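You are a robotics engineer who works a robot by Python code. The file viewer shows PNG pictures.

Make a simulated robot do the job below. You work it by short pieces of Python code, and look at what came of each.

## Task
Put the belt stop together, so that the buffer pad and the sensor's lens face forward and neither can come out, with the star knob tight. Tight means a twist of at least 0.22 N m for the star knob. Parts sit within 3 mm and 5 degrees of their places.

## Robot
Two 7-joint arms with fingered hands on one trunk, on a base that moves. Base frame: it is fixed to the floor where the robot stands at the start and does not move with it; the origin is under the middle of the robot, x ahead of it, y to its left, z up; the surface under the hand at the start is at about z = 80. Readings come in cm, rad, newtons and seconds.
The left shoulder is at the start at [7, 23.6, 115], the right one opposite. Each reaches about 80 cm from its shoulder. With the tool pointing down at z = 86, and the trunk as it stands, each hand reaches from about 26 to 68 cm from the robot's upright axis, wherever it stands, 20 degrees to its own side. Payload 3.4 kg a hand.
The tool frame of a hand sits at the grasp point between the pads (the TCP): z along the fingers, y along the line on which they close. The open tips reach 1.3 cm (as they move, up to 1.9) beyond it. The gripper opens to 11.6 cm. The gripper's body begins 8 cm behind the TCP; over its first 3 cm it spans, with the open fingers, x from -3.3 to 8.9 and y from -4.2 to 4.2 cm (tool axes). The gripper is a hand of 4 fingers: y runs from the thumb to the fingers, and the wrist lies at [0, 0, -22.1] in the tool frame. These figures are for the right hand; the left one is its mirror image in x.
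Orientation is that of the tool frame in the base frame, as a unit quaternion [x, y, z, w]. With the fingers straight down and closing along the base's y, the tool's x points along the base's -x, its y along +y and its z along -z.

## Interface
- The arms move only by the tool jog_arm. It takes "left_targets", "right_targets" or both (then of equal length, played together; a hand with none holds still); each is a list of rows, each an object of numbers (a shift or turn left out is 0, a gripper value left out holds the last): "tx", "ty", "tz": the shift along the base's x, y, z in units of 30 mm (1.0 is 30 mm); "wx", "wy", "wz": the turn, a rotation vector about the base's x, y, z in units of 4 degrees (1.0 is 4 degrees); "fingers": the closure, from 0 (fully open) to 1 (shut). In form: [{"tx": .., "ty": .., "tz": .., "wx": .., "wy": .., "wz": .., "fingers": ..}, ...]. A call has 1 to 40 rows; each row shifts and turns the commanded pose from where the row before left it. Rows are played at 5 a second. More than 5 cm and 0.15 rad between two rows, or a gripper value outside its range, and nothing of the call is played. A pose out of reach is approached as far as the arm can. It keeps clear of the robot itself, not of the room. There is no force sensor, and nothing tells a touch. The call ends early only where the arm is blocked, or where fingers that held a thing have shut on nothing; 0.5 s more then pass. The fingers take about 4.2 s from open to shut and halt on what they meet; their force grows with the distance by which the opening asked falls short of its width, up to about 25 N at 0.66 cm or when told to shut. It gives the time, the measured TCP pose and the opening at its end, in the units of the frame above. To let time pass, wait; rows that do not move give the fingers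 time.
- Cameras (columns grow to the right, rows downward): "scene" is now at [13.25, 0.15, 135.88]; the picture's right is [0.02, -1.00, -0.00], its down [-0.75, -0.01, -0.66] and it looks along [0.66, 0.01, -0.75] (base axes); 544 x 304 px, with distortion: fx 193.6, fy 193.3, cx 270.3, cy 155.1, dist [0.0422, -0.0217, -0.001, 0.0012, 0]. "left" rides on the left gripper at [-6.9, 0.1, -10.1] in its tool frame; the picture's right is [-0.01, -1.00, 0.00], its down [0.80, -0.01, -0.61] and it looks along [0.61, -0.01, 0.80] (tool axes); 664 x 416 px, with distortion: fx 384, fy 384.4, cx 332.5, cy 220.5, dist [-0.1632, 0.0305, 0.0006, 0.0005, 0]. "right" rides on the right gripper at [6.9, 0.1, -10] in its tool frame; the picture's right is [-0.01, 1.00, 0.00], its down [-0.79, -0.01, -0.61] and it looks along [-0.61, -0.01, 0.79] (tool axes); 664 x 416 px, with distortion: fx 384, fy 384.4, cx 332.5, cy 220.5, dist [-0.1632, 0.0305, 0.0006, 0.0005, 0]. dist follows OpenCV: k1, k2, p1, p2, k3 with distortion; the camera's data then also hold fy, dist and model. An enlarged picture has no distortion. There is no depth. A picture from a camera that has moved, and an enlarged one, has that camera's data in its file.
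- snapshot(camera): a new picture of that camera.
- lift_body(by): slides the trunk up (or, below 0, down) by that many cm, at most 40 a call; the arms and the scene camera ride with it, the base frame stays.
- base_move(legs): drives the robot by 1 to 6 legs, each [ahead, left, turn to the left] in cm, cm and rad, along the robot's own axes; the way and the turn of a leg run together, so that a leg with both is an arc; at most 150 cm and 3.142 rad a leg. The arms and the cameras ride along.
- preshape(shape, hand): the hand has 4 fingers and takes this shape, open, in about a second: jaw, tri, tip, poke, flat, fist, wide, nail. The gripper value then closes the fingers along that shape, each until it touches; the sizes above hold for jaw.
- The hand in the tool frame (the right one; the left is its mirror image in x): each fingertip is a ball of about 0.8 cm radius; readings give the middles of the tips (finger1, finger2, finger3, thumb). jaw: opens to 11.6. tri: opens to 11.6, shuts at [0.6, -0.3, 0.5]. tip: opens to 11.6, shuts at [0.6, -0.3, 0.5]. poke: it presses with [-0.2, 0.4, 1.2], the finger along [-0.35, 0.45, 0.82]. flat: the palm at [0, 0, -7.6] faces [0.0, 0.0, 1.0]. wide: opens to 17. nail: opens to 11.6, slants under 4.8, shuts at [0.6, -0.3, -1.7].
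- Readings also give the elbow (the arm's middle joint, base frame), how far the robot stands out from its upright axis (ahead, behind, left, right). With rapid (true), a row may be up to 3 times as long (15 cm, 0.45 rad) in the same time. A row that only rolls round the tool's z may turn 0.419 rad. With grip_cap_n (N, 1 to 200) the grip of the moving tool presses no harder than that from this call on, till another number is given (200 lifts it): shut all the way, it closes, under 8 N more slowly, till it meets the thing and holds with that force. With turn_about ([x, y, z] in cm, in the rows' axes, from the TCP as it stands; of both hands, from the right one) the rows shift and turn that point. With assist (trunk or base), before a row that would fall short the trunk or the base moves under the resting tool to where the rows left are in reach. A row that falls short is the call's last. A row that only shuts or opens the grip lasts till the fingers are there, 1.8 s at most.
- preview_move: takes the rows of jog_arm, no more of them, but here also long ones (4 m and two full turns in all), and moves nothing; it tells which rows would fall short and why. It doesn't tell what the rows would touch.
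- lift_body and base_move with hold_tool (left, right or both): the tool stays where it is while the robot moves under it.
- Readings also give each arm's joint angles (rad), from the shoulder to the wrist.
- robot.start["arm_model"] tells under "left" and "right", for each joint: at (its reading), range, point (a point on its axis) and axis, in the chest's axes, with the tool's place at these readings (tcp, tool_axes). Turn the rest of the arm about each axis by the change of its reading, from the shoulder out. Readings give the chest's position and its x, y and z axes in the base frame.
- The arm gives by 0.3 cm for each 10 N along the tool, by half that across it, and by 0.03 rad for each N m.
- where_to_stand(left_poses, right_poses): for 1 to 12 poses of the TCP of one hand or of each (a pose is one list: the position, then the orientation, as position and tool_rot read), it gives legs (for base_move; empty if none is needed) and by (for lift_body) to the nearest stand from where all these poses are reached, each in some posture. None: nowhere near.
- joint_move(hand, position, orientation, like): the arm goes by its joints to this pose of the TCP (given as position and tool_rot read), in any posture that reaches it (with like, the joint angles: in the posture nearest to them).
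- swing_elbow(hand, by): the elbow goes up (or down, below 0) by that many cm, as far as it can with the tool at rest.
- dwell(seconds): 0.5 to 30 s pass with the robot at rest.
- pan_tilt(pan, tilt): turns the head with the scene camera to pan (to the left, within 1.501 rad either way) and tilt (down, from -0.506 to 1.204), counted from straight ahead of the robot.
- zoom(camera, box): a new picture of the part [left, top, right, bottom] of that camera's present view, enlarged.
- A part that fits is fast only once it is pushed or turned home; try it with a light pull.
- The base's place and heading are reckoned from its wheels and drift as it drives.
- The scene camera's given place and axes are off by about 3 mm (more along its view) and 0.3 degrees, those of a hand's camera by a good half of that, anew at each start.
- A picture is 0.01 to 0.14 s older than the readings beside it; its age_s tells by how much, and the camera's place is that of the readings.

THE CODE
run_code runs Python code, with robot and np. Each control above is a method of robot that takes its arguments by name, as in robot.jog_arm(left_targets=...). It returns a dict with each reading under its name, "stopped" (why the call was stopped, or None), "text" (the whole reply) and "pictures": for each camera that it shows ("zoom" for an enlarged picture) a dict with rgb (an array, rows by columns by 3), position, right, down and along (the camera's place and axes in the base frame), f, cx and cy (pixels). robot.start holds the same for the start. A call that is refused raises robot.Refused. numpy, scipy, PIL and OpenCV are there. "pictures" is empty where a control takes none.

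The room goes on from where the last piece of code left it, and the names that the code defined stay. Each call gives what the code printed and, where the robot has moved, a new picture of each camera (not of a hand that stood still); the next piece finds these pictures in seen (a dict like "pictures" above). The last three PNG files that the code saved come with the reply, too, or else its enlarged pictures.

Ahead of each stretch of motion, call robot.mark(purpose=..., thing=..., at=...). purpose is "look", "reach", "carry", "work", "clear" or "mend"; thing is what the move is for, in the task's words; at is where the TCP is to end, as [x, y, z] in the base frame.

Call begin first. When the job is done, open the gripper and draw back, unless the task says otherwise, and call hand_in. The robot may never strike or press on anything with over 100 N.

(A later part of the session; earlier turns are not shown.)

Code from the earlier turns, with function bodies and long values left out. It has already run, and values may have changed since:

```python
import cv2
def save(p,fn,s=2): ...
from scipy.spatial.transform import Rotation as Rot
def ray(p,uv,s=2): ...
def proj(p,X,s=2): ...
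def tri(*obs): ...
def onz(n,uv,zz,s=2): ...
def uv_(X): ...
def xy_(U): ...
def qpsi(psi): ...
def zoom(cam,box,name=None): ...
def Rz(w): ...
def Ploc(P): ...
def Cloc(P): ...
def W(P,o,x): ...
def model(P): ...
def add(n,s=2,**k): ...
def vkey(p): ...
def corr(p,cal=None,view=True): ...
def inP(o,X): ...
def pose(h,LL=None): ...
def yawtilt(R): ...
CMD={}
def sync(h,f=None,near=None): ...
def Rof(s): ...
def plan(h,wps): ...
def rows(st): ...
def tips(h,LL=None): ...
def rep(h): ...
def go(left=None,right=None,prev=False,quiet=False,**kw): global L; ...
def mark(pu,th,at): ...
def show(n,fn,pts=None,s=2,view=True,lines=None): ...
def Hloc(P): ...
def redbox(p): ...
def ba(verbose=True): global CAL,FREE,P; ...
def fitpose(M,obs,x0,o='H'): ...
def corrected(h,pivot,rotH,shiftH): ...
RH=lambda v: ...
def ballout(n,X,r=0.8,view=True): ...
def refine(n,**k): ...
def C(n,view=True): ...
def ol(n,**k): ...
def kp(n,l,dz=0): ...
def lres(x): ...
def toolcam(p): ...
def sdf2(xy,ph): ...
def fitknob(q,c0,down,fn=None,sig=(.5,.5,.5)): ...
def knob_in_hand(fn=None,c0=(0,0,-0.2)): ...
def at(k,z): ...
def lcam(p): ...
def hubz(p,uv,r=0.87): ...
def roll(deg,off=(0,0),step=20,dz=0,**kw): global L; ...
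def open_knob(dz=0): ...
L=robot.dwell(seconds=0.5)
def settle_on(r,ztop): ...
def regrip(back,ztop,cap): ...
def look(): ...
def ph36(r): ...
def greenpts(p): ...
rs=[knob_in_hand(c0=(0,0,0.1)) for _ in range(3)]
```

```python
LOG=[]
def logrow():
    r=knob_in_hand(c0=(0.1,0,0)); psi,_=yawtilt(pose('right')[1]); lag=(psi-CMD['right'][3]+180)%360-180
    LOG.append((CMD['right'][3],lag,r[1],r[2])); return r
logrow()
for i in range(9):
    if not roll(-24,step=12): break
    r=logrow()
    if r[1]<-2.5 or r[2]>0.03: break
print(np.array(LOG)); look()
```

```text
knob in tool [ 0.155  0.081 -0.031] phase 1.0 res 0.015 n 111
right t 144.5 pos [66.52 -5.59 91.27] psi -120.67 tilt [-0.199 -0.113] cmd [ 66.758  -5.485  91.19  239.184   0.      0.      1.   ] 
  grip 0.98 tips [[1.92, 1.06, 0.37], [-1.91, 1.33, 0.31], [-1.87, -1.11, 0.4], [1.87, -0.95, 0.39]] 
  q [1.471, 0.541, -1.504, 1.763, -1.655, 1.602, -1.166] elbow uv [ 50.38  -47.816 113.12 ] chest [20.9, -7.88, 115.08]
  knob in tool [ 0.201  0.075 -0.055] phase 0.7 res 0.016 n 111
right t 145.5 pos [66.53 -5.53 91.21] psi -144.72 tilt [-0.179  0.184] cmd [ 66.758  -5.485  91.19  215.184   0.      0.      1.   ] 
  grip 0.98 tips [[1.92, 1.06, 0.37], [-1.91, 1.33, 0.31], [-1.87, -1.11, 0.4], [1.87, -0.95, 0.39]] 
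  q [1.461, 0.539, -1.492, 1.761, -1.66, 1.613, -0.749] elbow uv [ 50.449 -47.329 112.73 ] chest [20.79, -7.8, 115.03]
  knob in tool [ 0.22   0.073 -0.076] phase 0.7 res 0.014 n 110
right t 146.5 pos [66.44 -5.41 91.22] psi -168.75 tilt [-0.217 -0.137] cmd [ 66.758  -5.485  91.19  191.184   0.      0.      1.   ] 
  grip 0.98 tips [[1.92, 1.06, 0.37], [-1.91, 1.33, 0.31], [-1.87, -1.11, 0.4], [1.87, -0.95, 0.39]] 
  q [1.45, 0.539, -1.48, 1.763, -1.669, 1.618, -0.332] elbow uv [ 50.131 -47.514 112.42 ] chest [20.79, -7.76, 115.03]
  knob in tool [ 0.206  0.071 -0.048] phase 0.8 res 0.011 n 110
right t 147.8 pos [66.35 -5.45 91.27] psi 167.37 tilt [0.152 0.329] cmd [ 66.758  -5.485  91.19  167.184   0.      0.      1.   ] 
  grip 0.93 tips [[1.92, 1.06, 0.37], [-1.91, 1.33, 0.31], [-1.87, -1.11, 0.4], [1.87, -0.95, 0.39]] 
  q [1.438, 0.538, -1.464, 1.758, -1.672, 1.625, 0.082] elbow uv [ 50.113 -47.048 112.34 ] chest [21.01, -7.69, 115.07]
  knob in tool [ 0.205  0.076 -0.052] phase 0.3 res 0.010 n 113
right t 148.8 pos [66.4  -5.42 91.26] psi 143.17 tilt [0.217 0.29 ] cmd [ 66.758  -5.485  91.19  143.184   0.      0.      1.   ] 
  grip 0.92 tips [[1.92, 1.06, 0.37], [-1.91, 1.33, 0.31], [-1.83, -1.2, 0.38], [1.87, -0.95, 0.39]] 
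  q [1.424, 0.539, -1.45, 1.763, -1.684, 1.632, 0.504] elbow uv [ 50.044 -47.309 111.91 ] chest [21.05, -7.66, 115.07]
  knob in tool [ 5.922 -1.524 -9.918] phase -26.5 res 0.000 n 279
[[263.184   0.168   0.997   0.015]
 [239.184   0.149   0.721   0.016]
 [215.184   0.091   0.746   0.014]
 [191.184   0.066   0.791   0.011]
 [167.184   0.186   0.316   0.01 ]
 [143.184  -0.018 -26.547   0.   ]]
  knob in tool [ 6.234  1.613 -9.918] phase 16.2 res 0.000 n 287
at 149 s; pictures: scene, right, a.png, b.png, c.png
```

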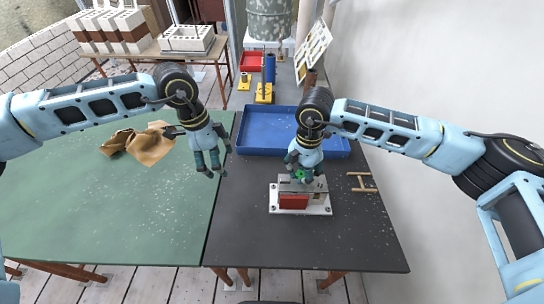

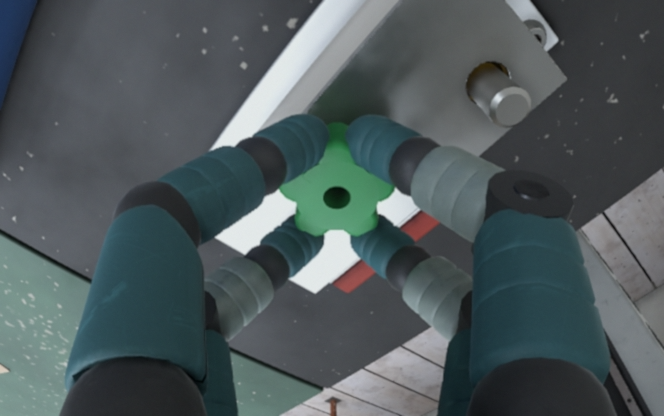

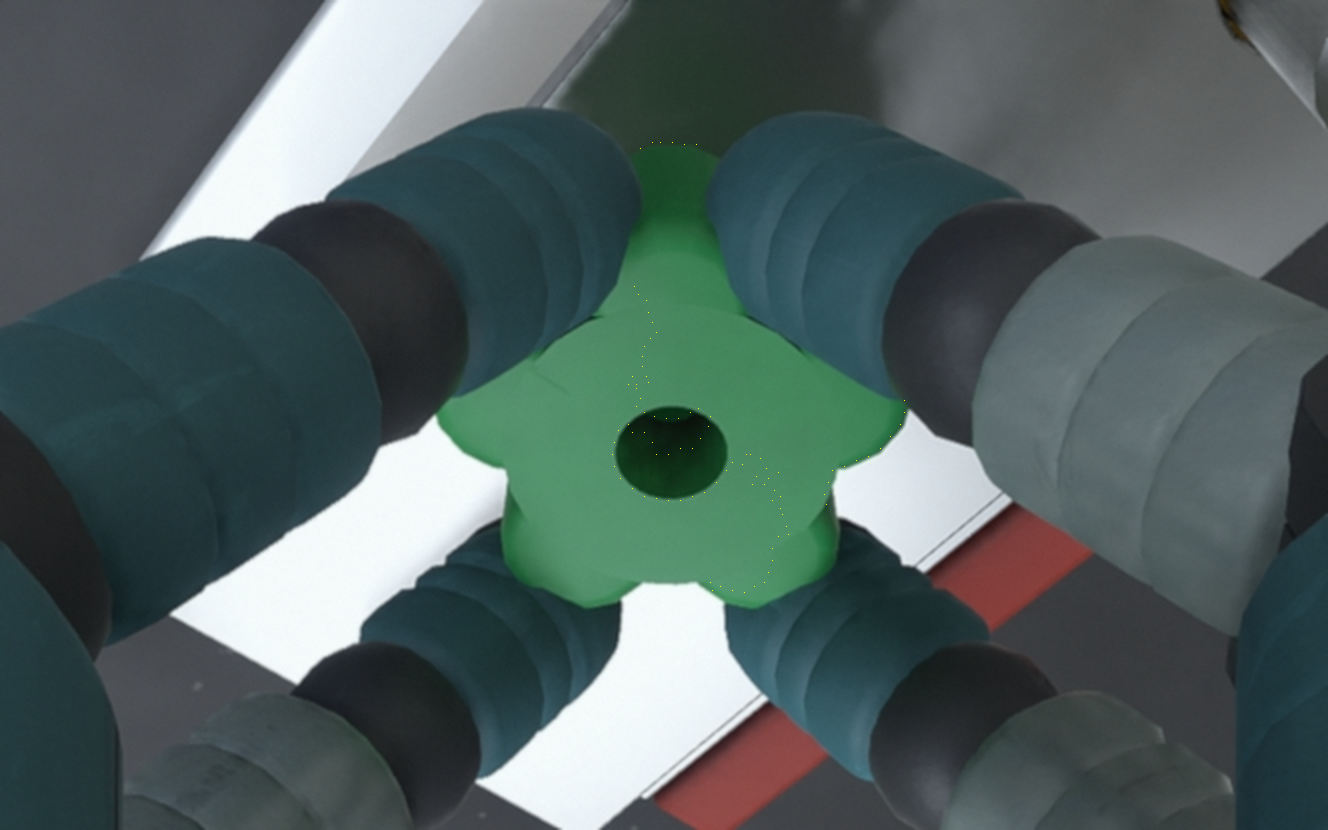

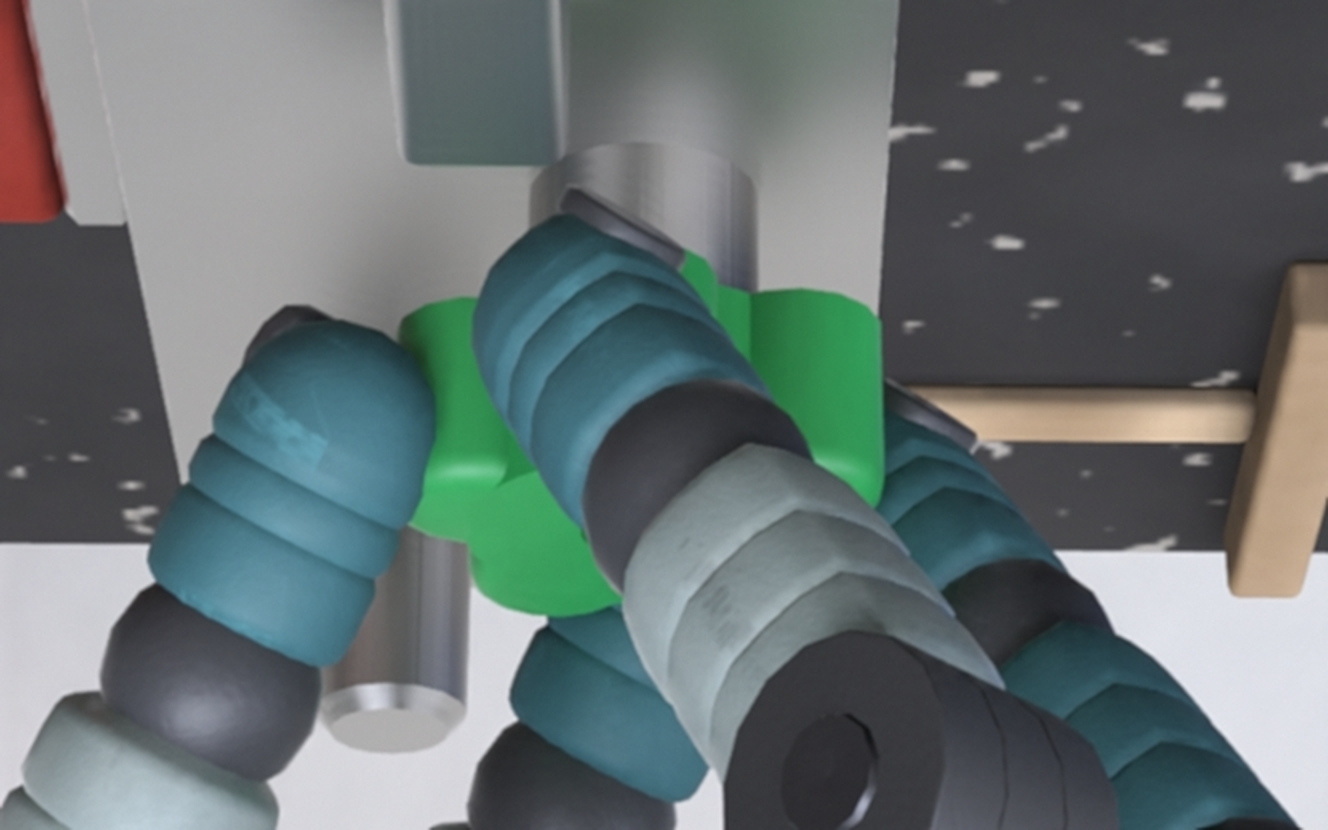

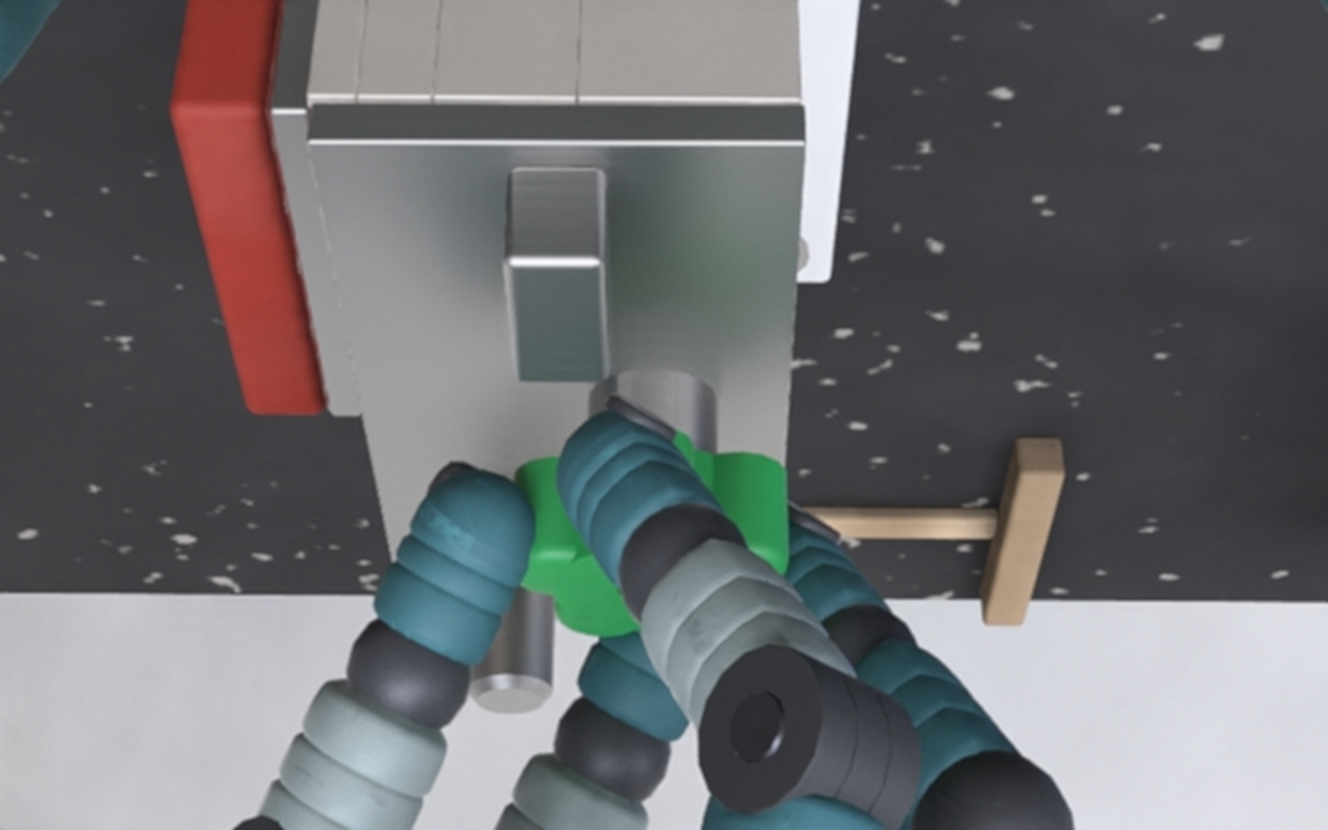

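```python
def greenpts(p):
    im=cv2.GaussianBlur(p['rgb'],(3,3),0).astype(float); r,g,b=im[...,0],im[...,1],im[...,2]
    core=(((g>1.35*b)&(g>1.85*r)&(g>35))|((g>1.18*b)&(g>1.4*r)&(g>100)&(np.arange(g.shape[0])[:,None]>115))).astype(np.uint8)
    core=cv2.morphologyEx(core,cv2.MORPH_OPEN,np.ones((3,3),np.uint8))
    m=((g>1.18*b)&(g>1.35*r)&(g>35)).astype(np.uint8)&cv2.dilate(core,np.ones((3,3),np.uint8))
    cs,_=cv2.findContours(m,cv2.RETR_EXTERNAL,cv2.CHAIN_APPROX_NONE); c=max(cs,key=cv2.contourArea)[:,0]
    teal=((b>1.3*r)&(b>0.95*g)&(b>30)).astype(np.uint8); teal=cv2.dilate(cv2.morphologyEx(teal,cv2.MORPH_OPEN,np.ones((3,3),np.uint8)),np.ones((13,13),np.uint8))
    H,Wd=m.shape; ok=(teal[c[:,1],c[:,0]]==0)&(c[:,0]>2)&(c[:,1]>2)&(c[:,0]<Wd-3)&(c[:,1]<H-3)
    return c[ok].astype(float)
LOG.pop(); r=logrow()
if abs(r[1])<2.5:
    for i in range(8):
        if not roll(-12,step=6): break
        r=logrow()
        if r[1]<-2.5 or r[2]>0.03 or abs(r[0][2])>1 or LOG[-1][1]>0.9: break
print(np.array(LOG)); look()
```

```text
knob in tool [ 0.187  0.061 -0.01 ] phase 0.7 res 0.009 n 111
right t 149.9 pos [66.52 -5.35 91.17] psi 131.59 tilt [0.188 0.418] cmd [ 66.758  -5.485  91.19  131.184   0.      0.      1.   ] 
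  grip 0.93 tips [[1.9, 1.04, 0.35], [-1.91, 1.33, 0.31], [-1.83, -1.2, 0.38], [1.87, -0.95, 0.39]] 
  q [1.419, 0.536, -1.443, 1.758, -1.686, 1.639, 0.702] elbow uv [ 50.268 -47.36  111.8  ] chest [21.05, -7.65, 115.07]
  knob in tool [ 0.189  0.061 -0.017] phase 0.4 res 0.013 n 112
right t 150.9 pos [66.54 -5.34 91.16] psi 119.33 tilt [0.232 0.396] cmd [ 66.758  -5.485  91.19  119.184   0.      0.      1.   ] 
  grip 0.93 tips [[1.9, 1.04, 0.35], [-1.91, 1.33, 0.31], [-1.83, -1.2, 0.38], [1.87, -0.95, 0.39]] 
  q [1.412, 0.536, -1.435, 1.758, -1.691, 1.642, 0.918] elbow uv [ 49.839 -47.171 111.39 ] chest [21.19, -7.67, 115.02]
  knob in tool [ 0.197  0.051 -0.021] phase 0.6 res 0.014 n 110
right t 152.0 pos [66.65 -5.24 91.31] psi 107.25 tilt [0.296 0.209] cmd [ 66.758  -5.485  91.19  107.184   0.      0.      1.   ] 
  grip 0.93 tips [[1.9, 1.04, 0.35], [-1.91, 1.33, 0.31], [-1.83, -1.2, 0.38], [1.87, -0.95, 0.39]] 
  q [1.405, 0.536, -1.428, 1.759, -1.698, 1.648, 1.126] elbow uv [ 49.939 -47.409 111.62 ] chest [21.19, -7.67, 115.02]
  knob in tool [ 0.2    0.055 -0.032] phase 0.5 res 0.014 n 111
right t 153.0 pos [66.69 -5.24 91.31] psi 95.43 tilt [0.316 0.177] cmd [66.758 -5.485 91.19  95.184  0.     0.     1.   ] 
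  grip 0.92 tips [[1.84, 1.1, 0.39], [-1.91, 1.33, 0.31], [-1.83, -1.2, 0.38], [1.87, -0.95, 0.39]] 
  q [1.398, 0.534, -1.419, 1.759, -1.705, 1.653, 1.333] elbow uv [ 50.256 -47.367 111.06 ] chest [21.19, -7.69, 115.02]
  knob in tool [ 0.218  0.05  -0.072] phase 0.1 res 0.013 n 111
right t 154.1 pos [66.63 -5.33 91.16] psi 83.35 tilt [ 0.238 -0.095] cmd [66.758 -5.485 91.19  83.184  0.     0.     1.   ] 
  grip 1.01 tips [[1.96, 1.08, 0.27], [-1.91, 1.33, 0.31], [-1.83, -1.2, 0.38], [1.91, -1.01, 0.37]] 
  q [1.391, 0.534, -1.412, 1.765, -1.714, 1.656, 1.548] elbow uv [ 50.118 -47.48  111.17 ] chest [21.11, -7.67, 115.11]
  knob in tool [ 0.232  0.042 -0.108] phase 0.0 res 0.009 n 109
right t 155.1 pos [66.66 -5.35 91.15] psi 71.45 tilt [ 0.387 -0.145] cmd [66.758 -5.485 91.19  71.184  0.     0.     1.   ] 
  grip 1.02 tips [[1.96, 1.08, 0.27], [-1.91, 1.33, 0.31], [-1.88, -1.14, 0.4], [1.91, -1.01, 0.37]] 
  q [1.384, 0.534, -1.403, 1.765, -1.721, 1.662, 1.751] elbow uv [ 50.098 -47.25  110.42 ] chest [21.1, -7.67, 115.11]
  knob in tool [ 0.195  0.042 -0.058] phase -0.9 res 0.009 n 111
right t 156.2 pos [66.78 -5.39 91.16] psi 59.49 tilt [-0.1   -0.057] cmd [66.758 -5.485 91.19  59.184  0.     0.     1.   ] 
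  grip 1.02 tips [[1.96, 1.08, 0.27], [-1.91, 1.33, 0.31], [-1.88, -1.14, 0.4], [1.83, -0.97, 0.38]] 
  q [1.379, 0.527, -1.396, 1.758, -1.726, 1.676, 1.96] elbow uv [ 50.139 -47.023 111.01 ] chest [21.13, -7.66, 115.11]
  knob in tool [ 0.23   0.06  -0.086] phase -2.3 res 0.014 n 109
right t 157.2 pos [66.97 -5.58 91.16] psi 47.54 tilt [0. 0.] cmd [66.758 -5.485 91.19  47.184  0.     0.     1.   ] 
  grip 0.93 tips [[1.96, 1.08, 0.27], [-1.87, 0.17, -0.24], [-1.94, -1.06, 0.36], [1.83, -0.97, 0.38]] 
  q [1.37, 0.527, -1.386, 1.758, -1.733, 1.682, 2.164] elbow uv [ 49.774 -47.413 110.64 ] chest [21.12, -7.65, 115.03]
  knob in tool [ 0.201  0.193 -0.   ] phase -7.3 res 0.014 n 126
[[263.184   0.168   0.997   0.015]
 [239.184   0.149   0.721   0.016]
 [215.184   0.091   0.746   0.014]
 [191.184   0.066   0.791   0.011]
 [167.184   0.186   0.316   0.01 ]
 [143.184  -0.018   0.684   0.009]
 [131.184   0.402   0.383   0.013]
 [119.184   0.146   0.606   0.014]
 [107.184   0.061   0.491   0.014]
 [ 95.184   0.245   0.07    0.013]
 [ 83.184   0.168   0.007   0.009]
 [ 71.184   0.264  -0.863   0.009]
 [ 59.184   0.305  -2.295   0.014]
 [ 47.184   0.357  -7.257   0.014]]
  knob in tool [ 0.203  0.195 -0.005] phase -7.4 res 0.013 n 123
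at 157 s; pictures: scene, right, a.png, b.png, c.png
```

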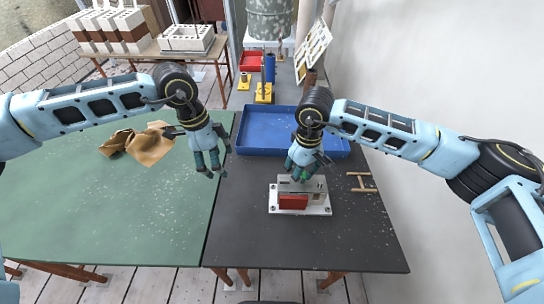

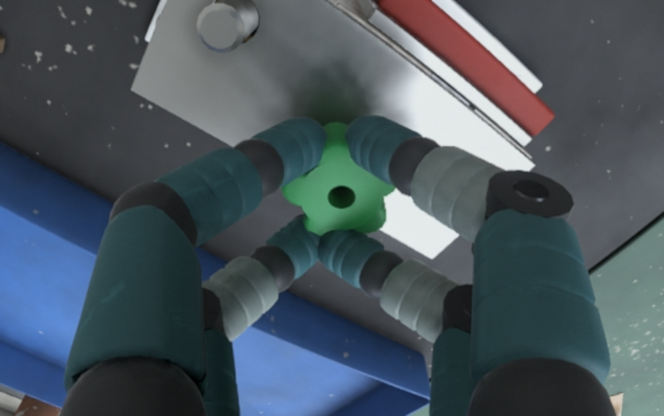

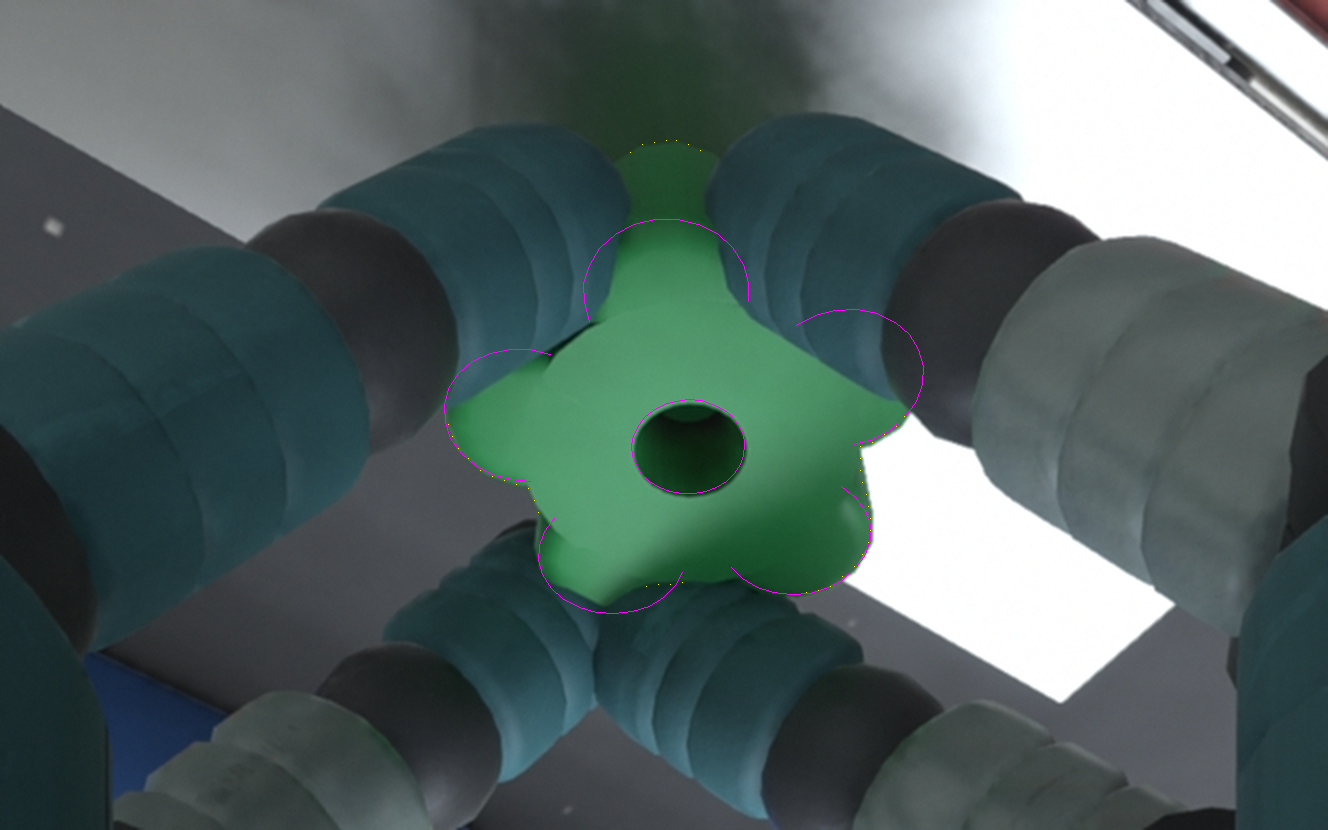

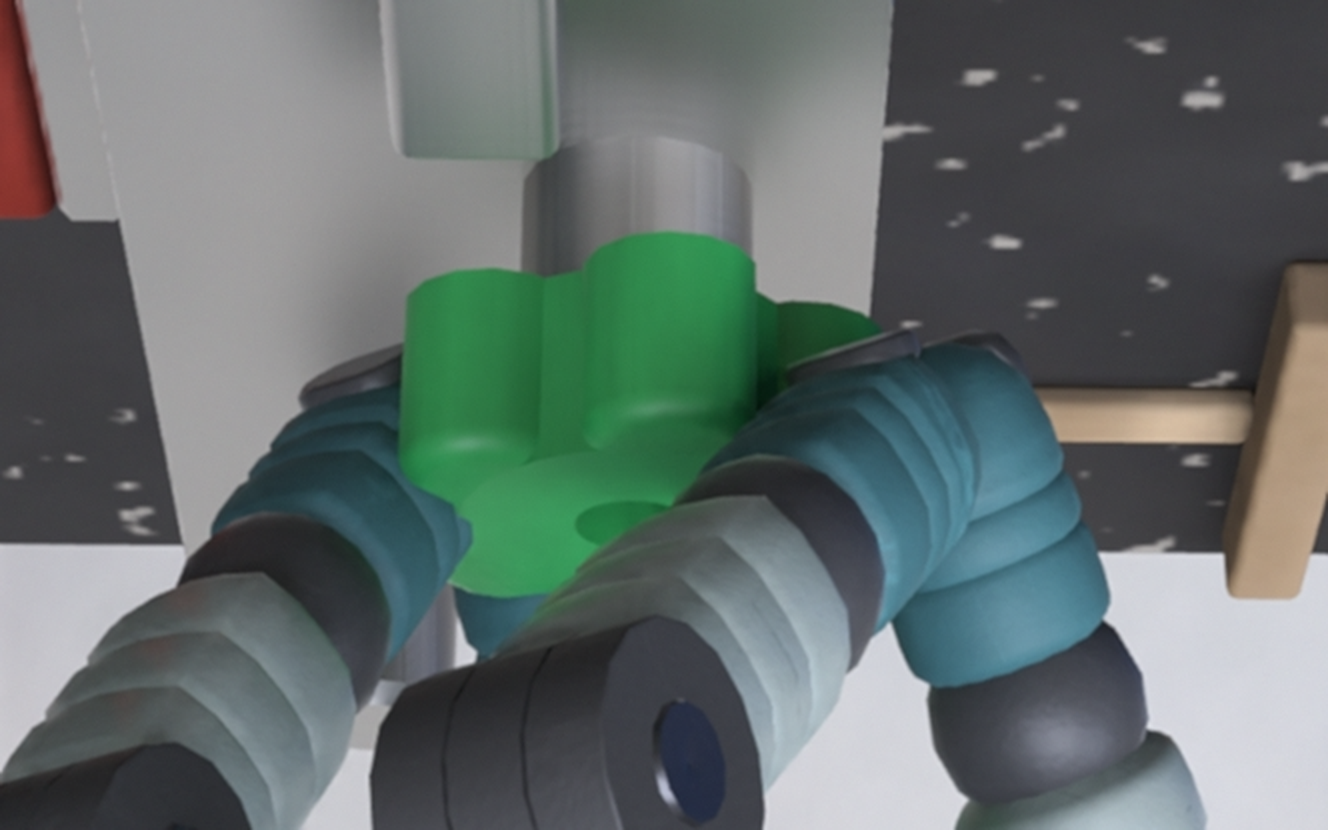

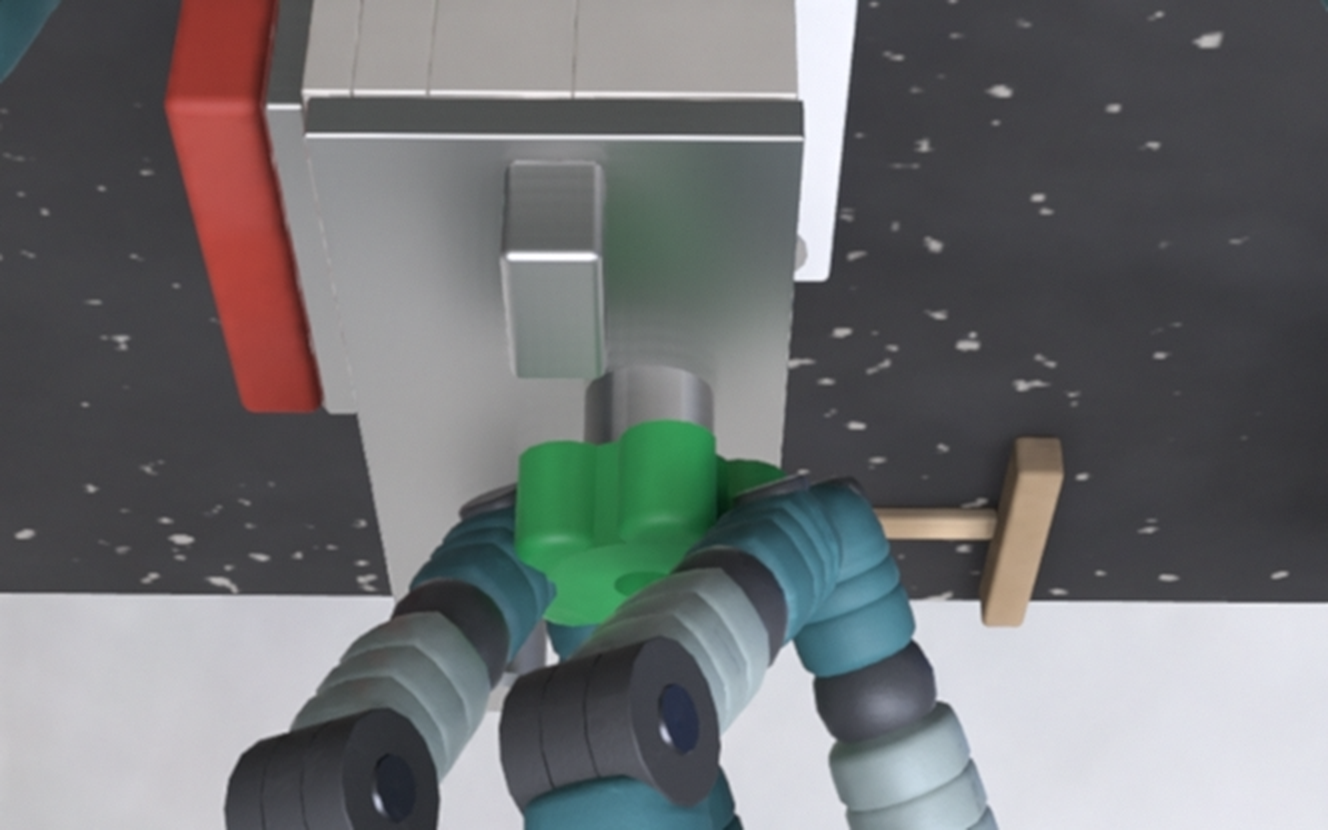

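```python
for i in range(2):
    if not roll(-6,step=3,grip_cap_n=25): break
    r=logrow()
    if LOG[-1][1]>0.9: break
A=np.array(LOG); print(np.c_[A,A[:,0]+A[:,1]-A[:,2]][-6:]); look()
```

```text
right t 158.3 pos [66.96 -5.59 91.16] psi 41.69 tilt [0.066 0.148] cmd [66.758 -5.485 91.19  41.184  0.     0.     1.   ] 
  grip 0.93 tips [[1.96, 1.08, 0.27], [-1.87, 0.17, -0.24], [-1.89, -0.85, 0.35], [1.83, -0.97, 0.38]] 
  q [1.367, 0.529, -1.381, 1.758, -1.733, 1.684, 2.265] elbow uv [ 49.978 -47.192 110.39 ] chest [21.15, -7.64, 115.03]
  knob in tool [0.214 0.166 0.002] phase -6.8 res 0.012 n 118
right t 159.3 pos [66.96 -5.63 91.17] psi 36.11 tilt [ 0.071 -0.218] cmd [66.758 -5.485 91.19  35.184  0.     0.     1.   ] 
  grip 0.92 tips [[1.96, 1.08, 0.27], [-1.87, 0.17, -0.24], [-1.89, -0.85, 0.35], [1.83, -0.97, 0.38]] 
  q [1.377, 0.534, -1.393, 1.765, -1.73, 1.672, 2.368] elbow uv [ 50.13  -47.472 110.62 ] chest [21.14, -7.65, 115.04]
  knob in tool [ 0.221  0.175 -0.004] phase -7.5 res 0.009 n 128
[[83.184  0.168  0.007  0.009 83.346]
 [71.184  0.264 -0.863  0.009 72.311]
 [59.184  0.305 -2.295  0.014 61.785]
 [47.184  0.357 -7.257  0.014 54.798]
 [41.184  0.504 -6.813  0.012 48.502]
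 [35.184  0.925 -7.472  0.009 43.581]]
  knob in tool [ 0.225  0.176 -0.01 ] phase -7.4 res 0.010 n 128
at 159 s; pictures: scene, right, a.png, b.png, c.png
```

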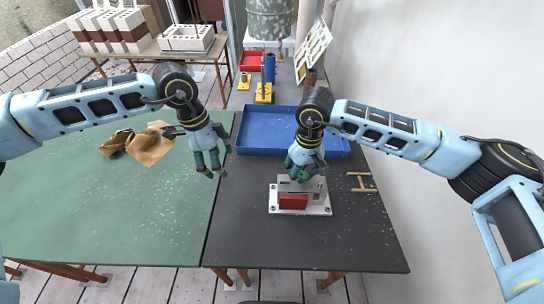

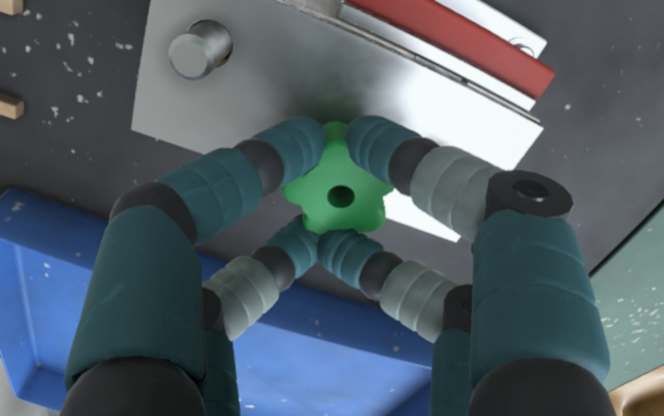

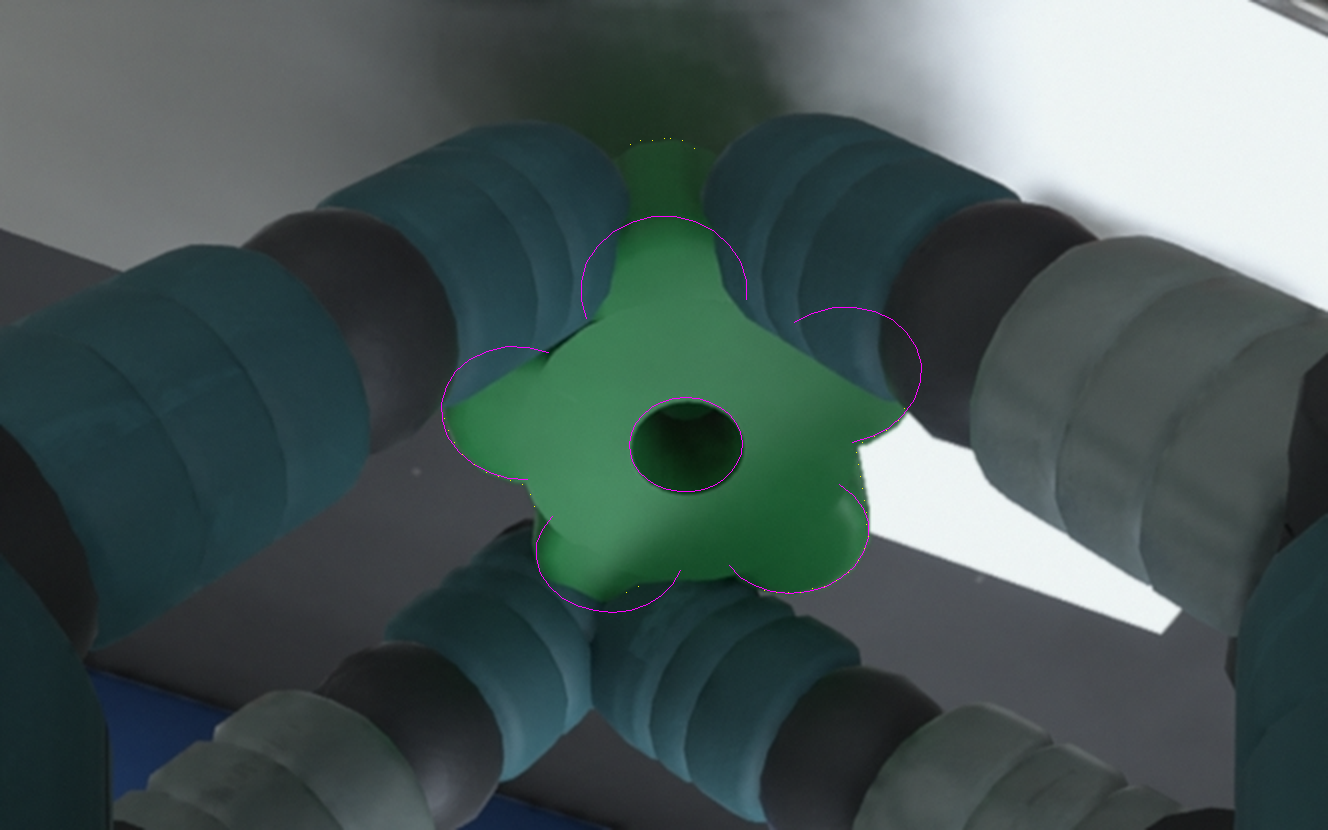

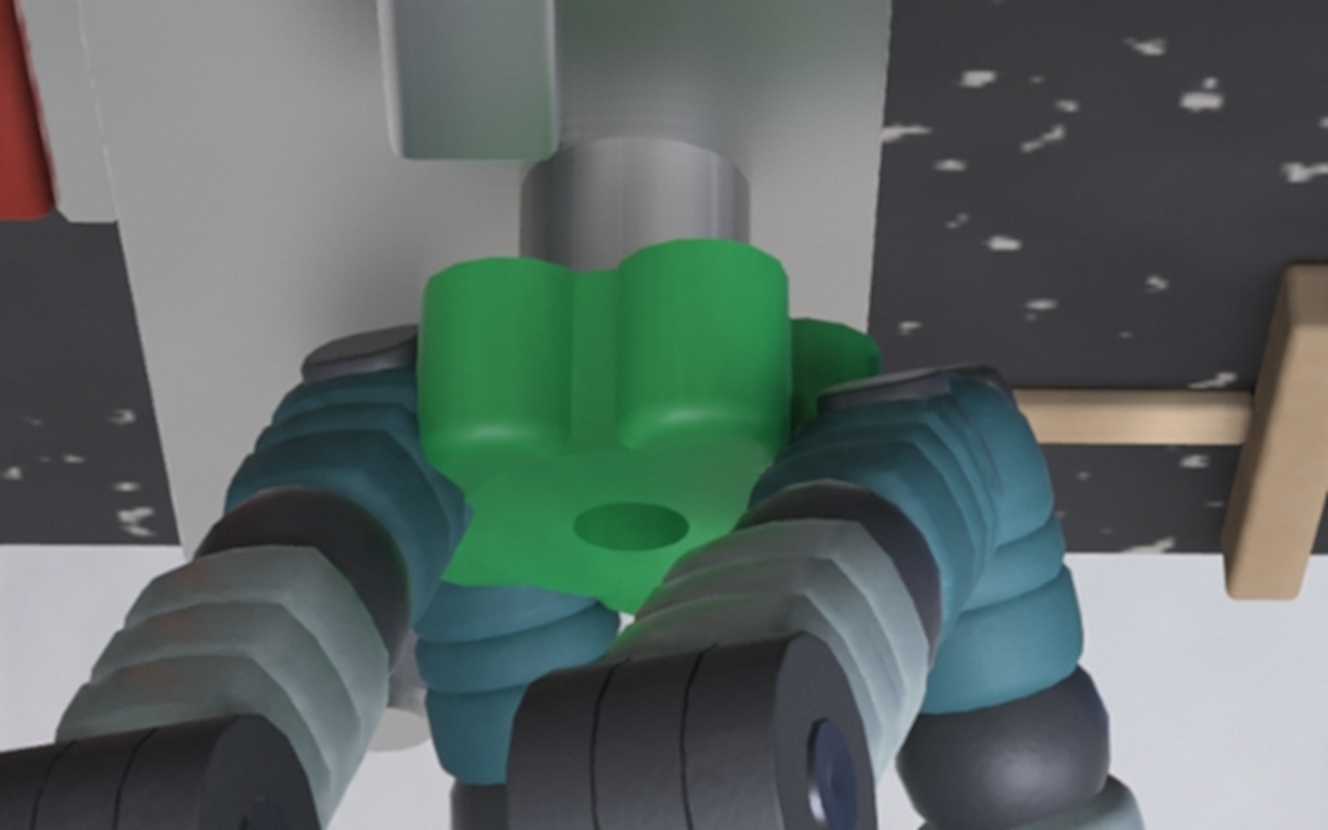

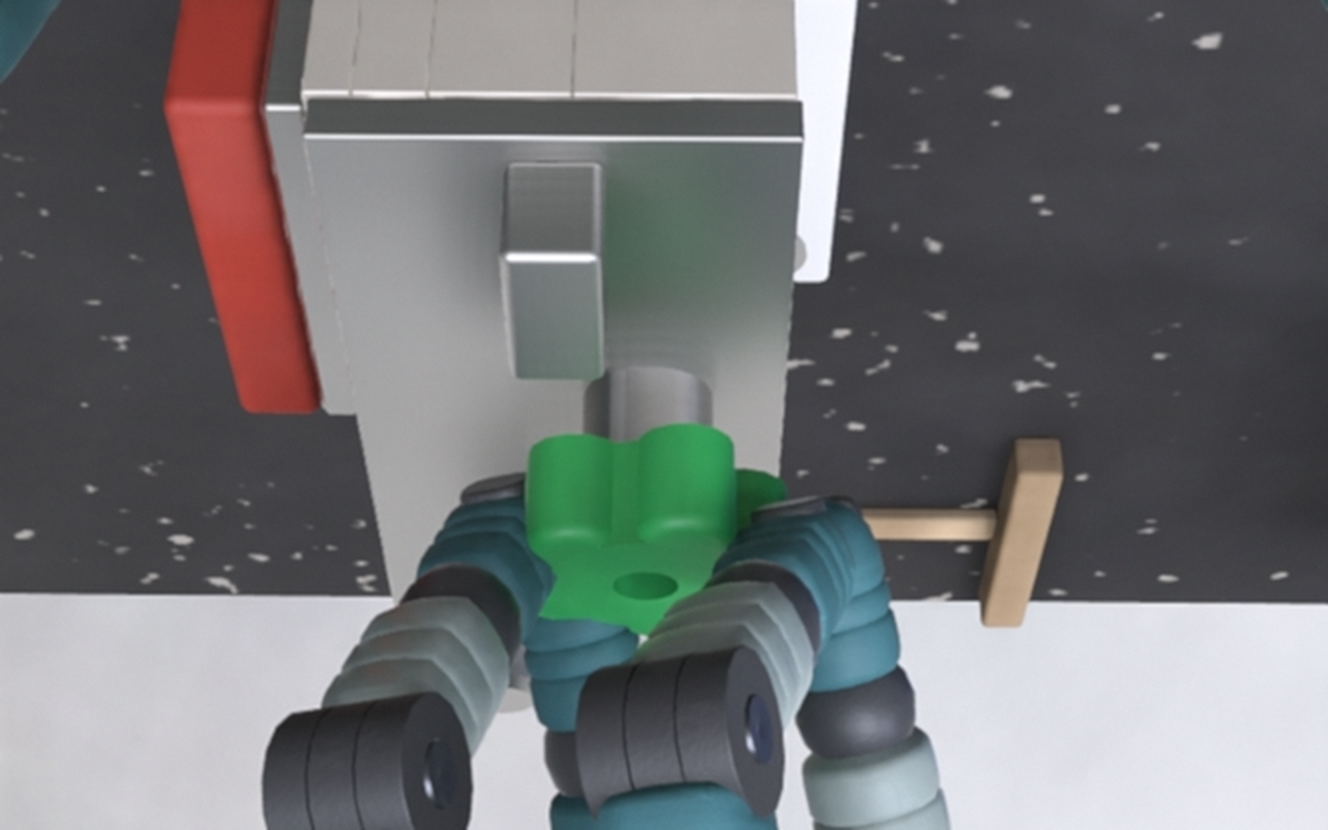

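```python
AM=robot.start['arm_model']['right']
def fkR(q):
    R=Rot.identity()
    for ax,a0,a in zip(AM['axis'],AM['at'],q): R=R*Rot.from_rotvec(np.array(ax)/np.linalg.norm(ax)*(a-a0))
    return R*Rot.from_matrix(np.array(AM['tool_axes']).T)
Q=[(193,[1.491,0.546,-1.524,1.761,-1.635,1.583,-0.367]),(7,[1.447,0.518,-1.468,1.731,-1.672,1.63,2.869]),(7.131,[1.422,0.536,-1.436,1.761,-1.689,1.649,2.876]),(9.207,[1.419,0.534,-1.433,1.763,-1.695,1.655,2.848]),(188.41,[1.466,0.536,-1.485,1.752,-1.651,1.62,-0.283]),(116.41,[1.433,0.538,-1.447,1.758,-1.677,1.642,0.974]),(62.41,[1.403,0.534,-1.414,1.759,-1.698,1.665,1.911]),(8.41,[1.37,0.527,-1.384,1.758,-1.726,1.682,2.852]),
(239.184,[1.471,0.541,-1.504,1.763,-1.655,1.602,-1.166]),(215.184,[1.461,0.539,-1.492,1.761,-1.66,1.613,-0.749]),(191.184,[1.45,0.539,-1.48,1.763,-1.669,1.618,-0.332]),(167.184,[1.438,0.538,-1.464,1.758,-1.672,1.625,0.082]),(143.184,[1.424,0.539,-1.45,1.763,-1.684,1.632,0.504]),(131.184,[1.419,0.536,-1.443,1.758,-1.686,1.639,0.702]),(119.184,[1.412,0.536,-1.435,1.758,-1.691,1.642,0.918]),(107.184,[1.405,0.536,-1.428,1.759,-1.698,1.648,1.126]),(95.184,[1.398,0.534,-1.419,1.759,-1.705,1.653,1.333]),(83.184,[1.391,0.534,-1.412,1.765,-1.714,1.656,1.548]),(71.184,[1.384,0.534,-1.403,1.765,-1.721,1.662,1.751]),(59.184,[1.379,0.527,-1.396,1.758,-1.726,1.676,1.96]),(47.184,[1.37,0.527,-1.386,1.758,-1.733,1.682,2.164]),(41.184,[1.367,0.529,-1.381,1.758,-1.733,1.684,2.265]),(35.184,[1.377,0.534,-1.393,1.765,-1.73,1.672,2.368])]
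def fklag(c,q): return (yawtilt(fkR(q))[0]+12.54-c+180)%360-180
for c,q in Q: print(c,round(fklag(c,q),2))
```

```text
193 0.06
7 0.17
7.131 0.04
9.207 -0.26
188.41 -0.31
116.41 -0.42
62.41 -0.17
8.41 -0.18
239.184 -0.06
215.184 -0.03
191.184 0.1
167.184 0.05
143.184 -0.04
131.184 0.44
119.184 -0.02
107.184 0.04
95.184 0.18
83.184 0.09
71.184 0.34
59.184 0.27
47.184 0.44
41.184 0.49
35.184 0.84
at 159 s; pictures: none, as the robot has not moved
```

```python
for i in range(2):
    if not roll(-5,step=2.5): break
    r=logrow(); print('fk lag',fklag(CMD['right'][3],L['right_joint angles']))
    if LOG[-1][1]>1.15 or r[1]<-11: break
A=np.array(LOG); print(np.c_[A,A[:,0]+A[:,1]-A[:,2]][-6:]); look()
zoom('right',[60,0,620,300],'r_loaded')
```

```text
right t 160.4 pos [66.9  -5.52 91.17] psi 30.96 tilt [ 0.282 -0.16 ] cmd [66.758 -5.485 91.19  30.184  0.     0.     1.   ] 
  grip 0.92 tips [[1.91, 0.96, 0.37], [-1.87, 0.17, -0.24], [-1.89, -0.85, 0.35], [1.83, -0.97, 0.38]] 
  q [1.372, 0.534, -1.388, 1.761, -1.73, 1.677, 2.454] elbow uv [ 49.846 -47.142 110.52 ] chest [21.11, -7.64, 115.04]
  knob in tool [ 0.227  0.18  -0.015] phase -7.9 res 0.010 n 115
fk lag 0.6357656214187841
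right t 161.4 pos [66.89 -5.54 91.18] psi 26.13 tilt [ 0.104 -0.447] cmd [66.758 -5.485 91.19  25.184  0.     0.     1.   ] 
  grip 0.92 tips [[1.91, 0.96, 0.37], [-1.87, 0.17, -0.24], [-1.89, -0.85, 0.35], [1.83, -0.97, 0.38]] 
  q [1.37, 0.532, -1.386, 1.766, -1.735, 1.679, 2.541] elbow uv [ 49.881 -47.211 110.7  ] chest [21.15, -7.69, 115.04]
  knob in tool [0.211 0.18  0.008] phase -8.5 res 0.011 n 117
fk lag 0.9926690499903543
[[59.184  0.305 -2.295  0.014 61.785]
 [47.184  0.357 -7.257  0.014 54.798]
 [41.184  0.504 -6.813  0.012 48.502]
 [35.184  0.925 -7.472  0.009 43.581]
 [30.184  0.778 -7.903  0.01  38.866]
 [25.184  0.942 -8.479  0.011 34.606]]
  knob in tool [0.21  0.18  0.008] phase -8.5 res 0.011 n 122
at 161 s; pictures: scene, right, a.png, b.png, c.png
```

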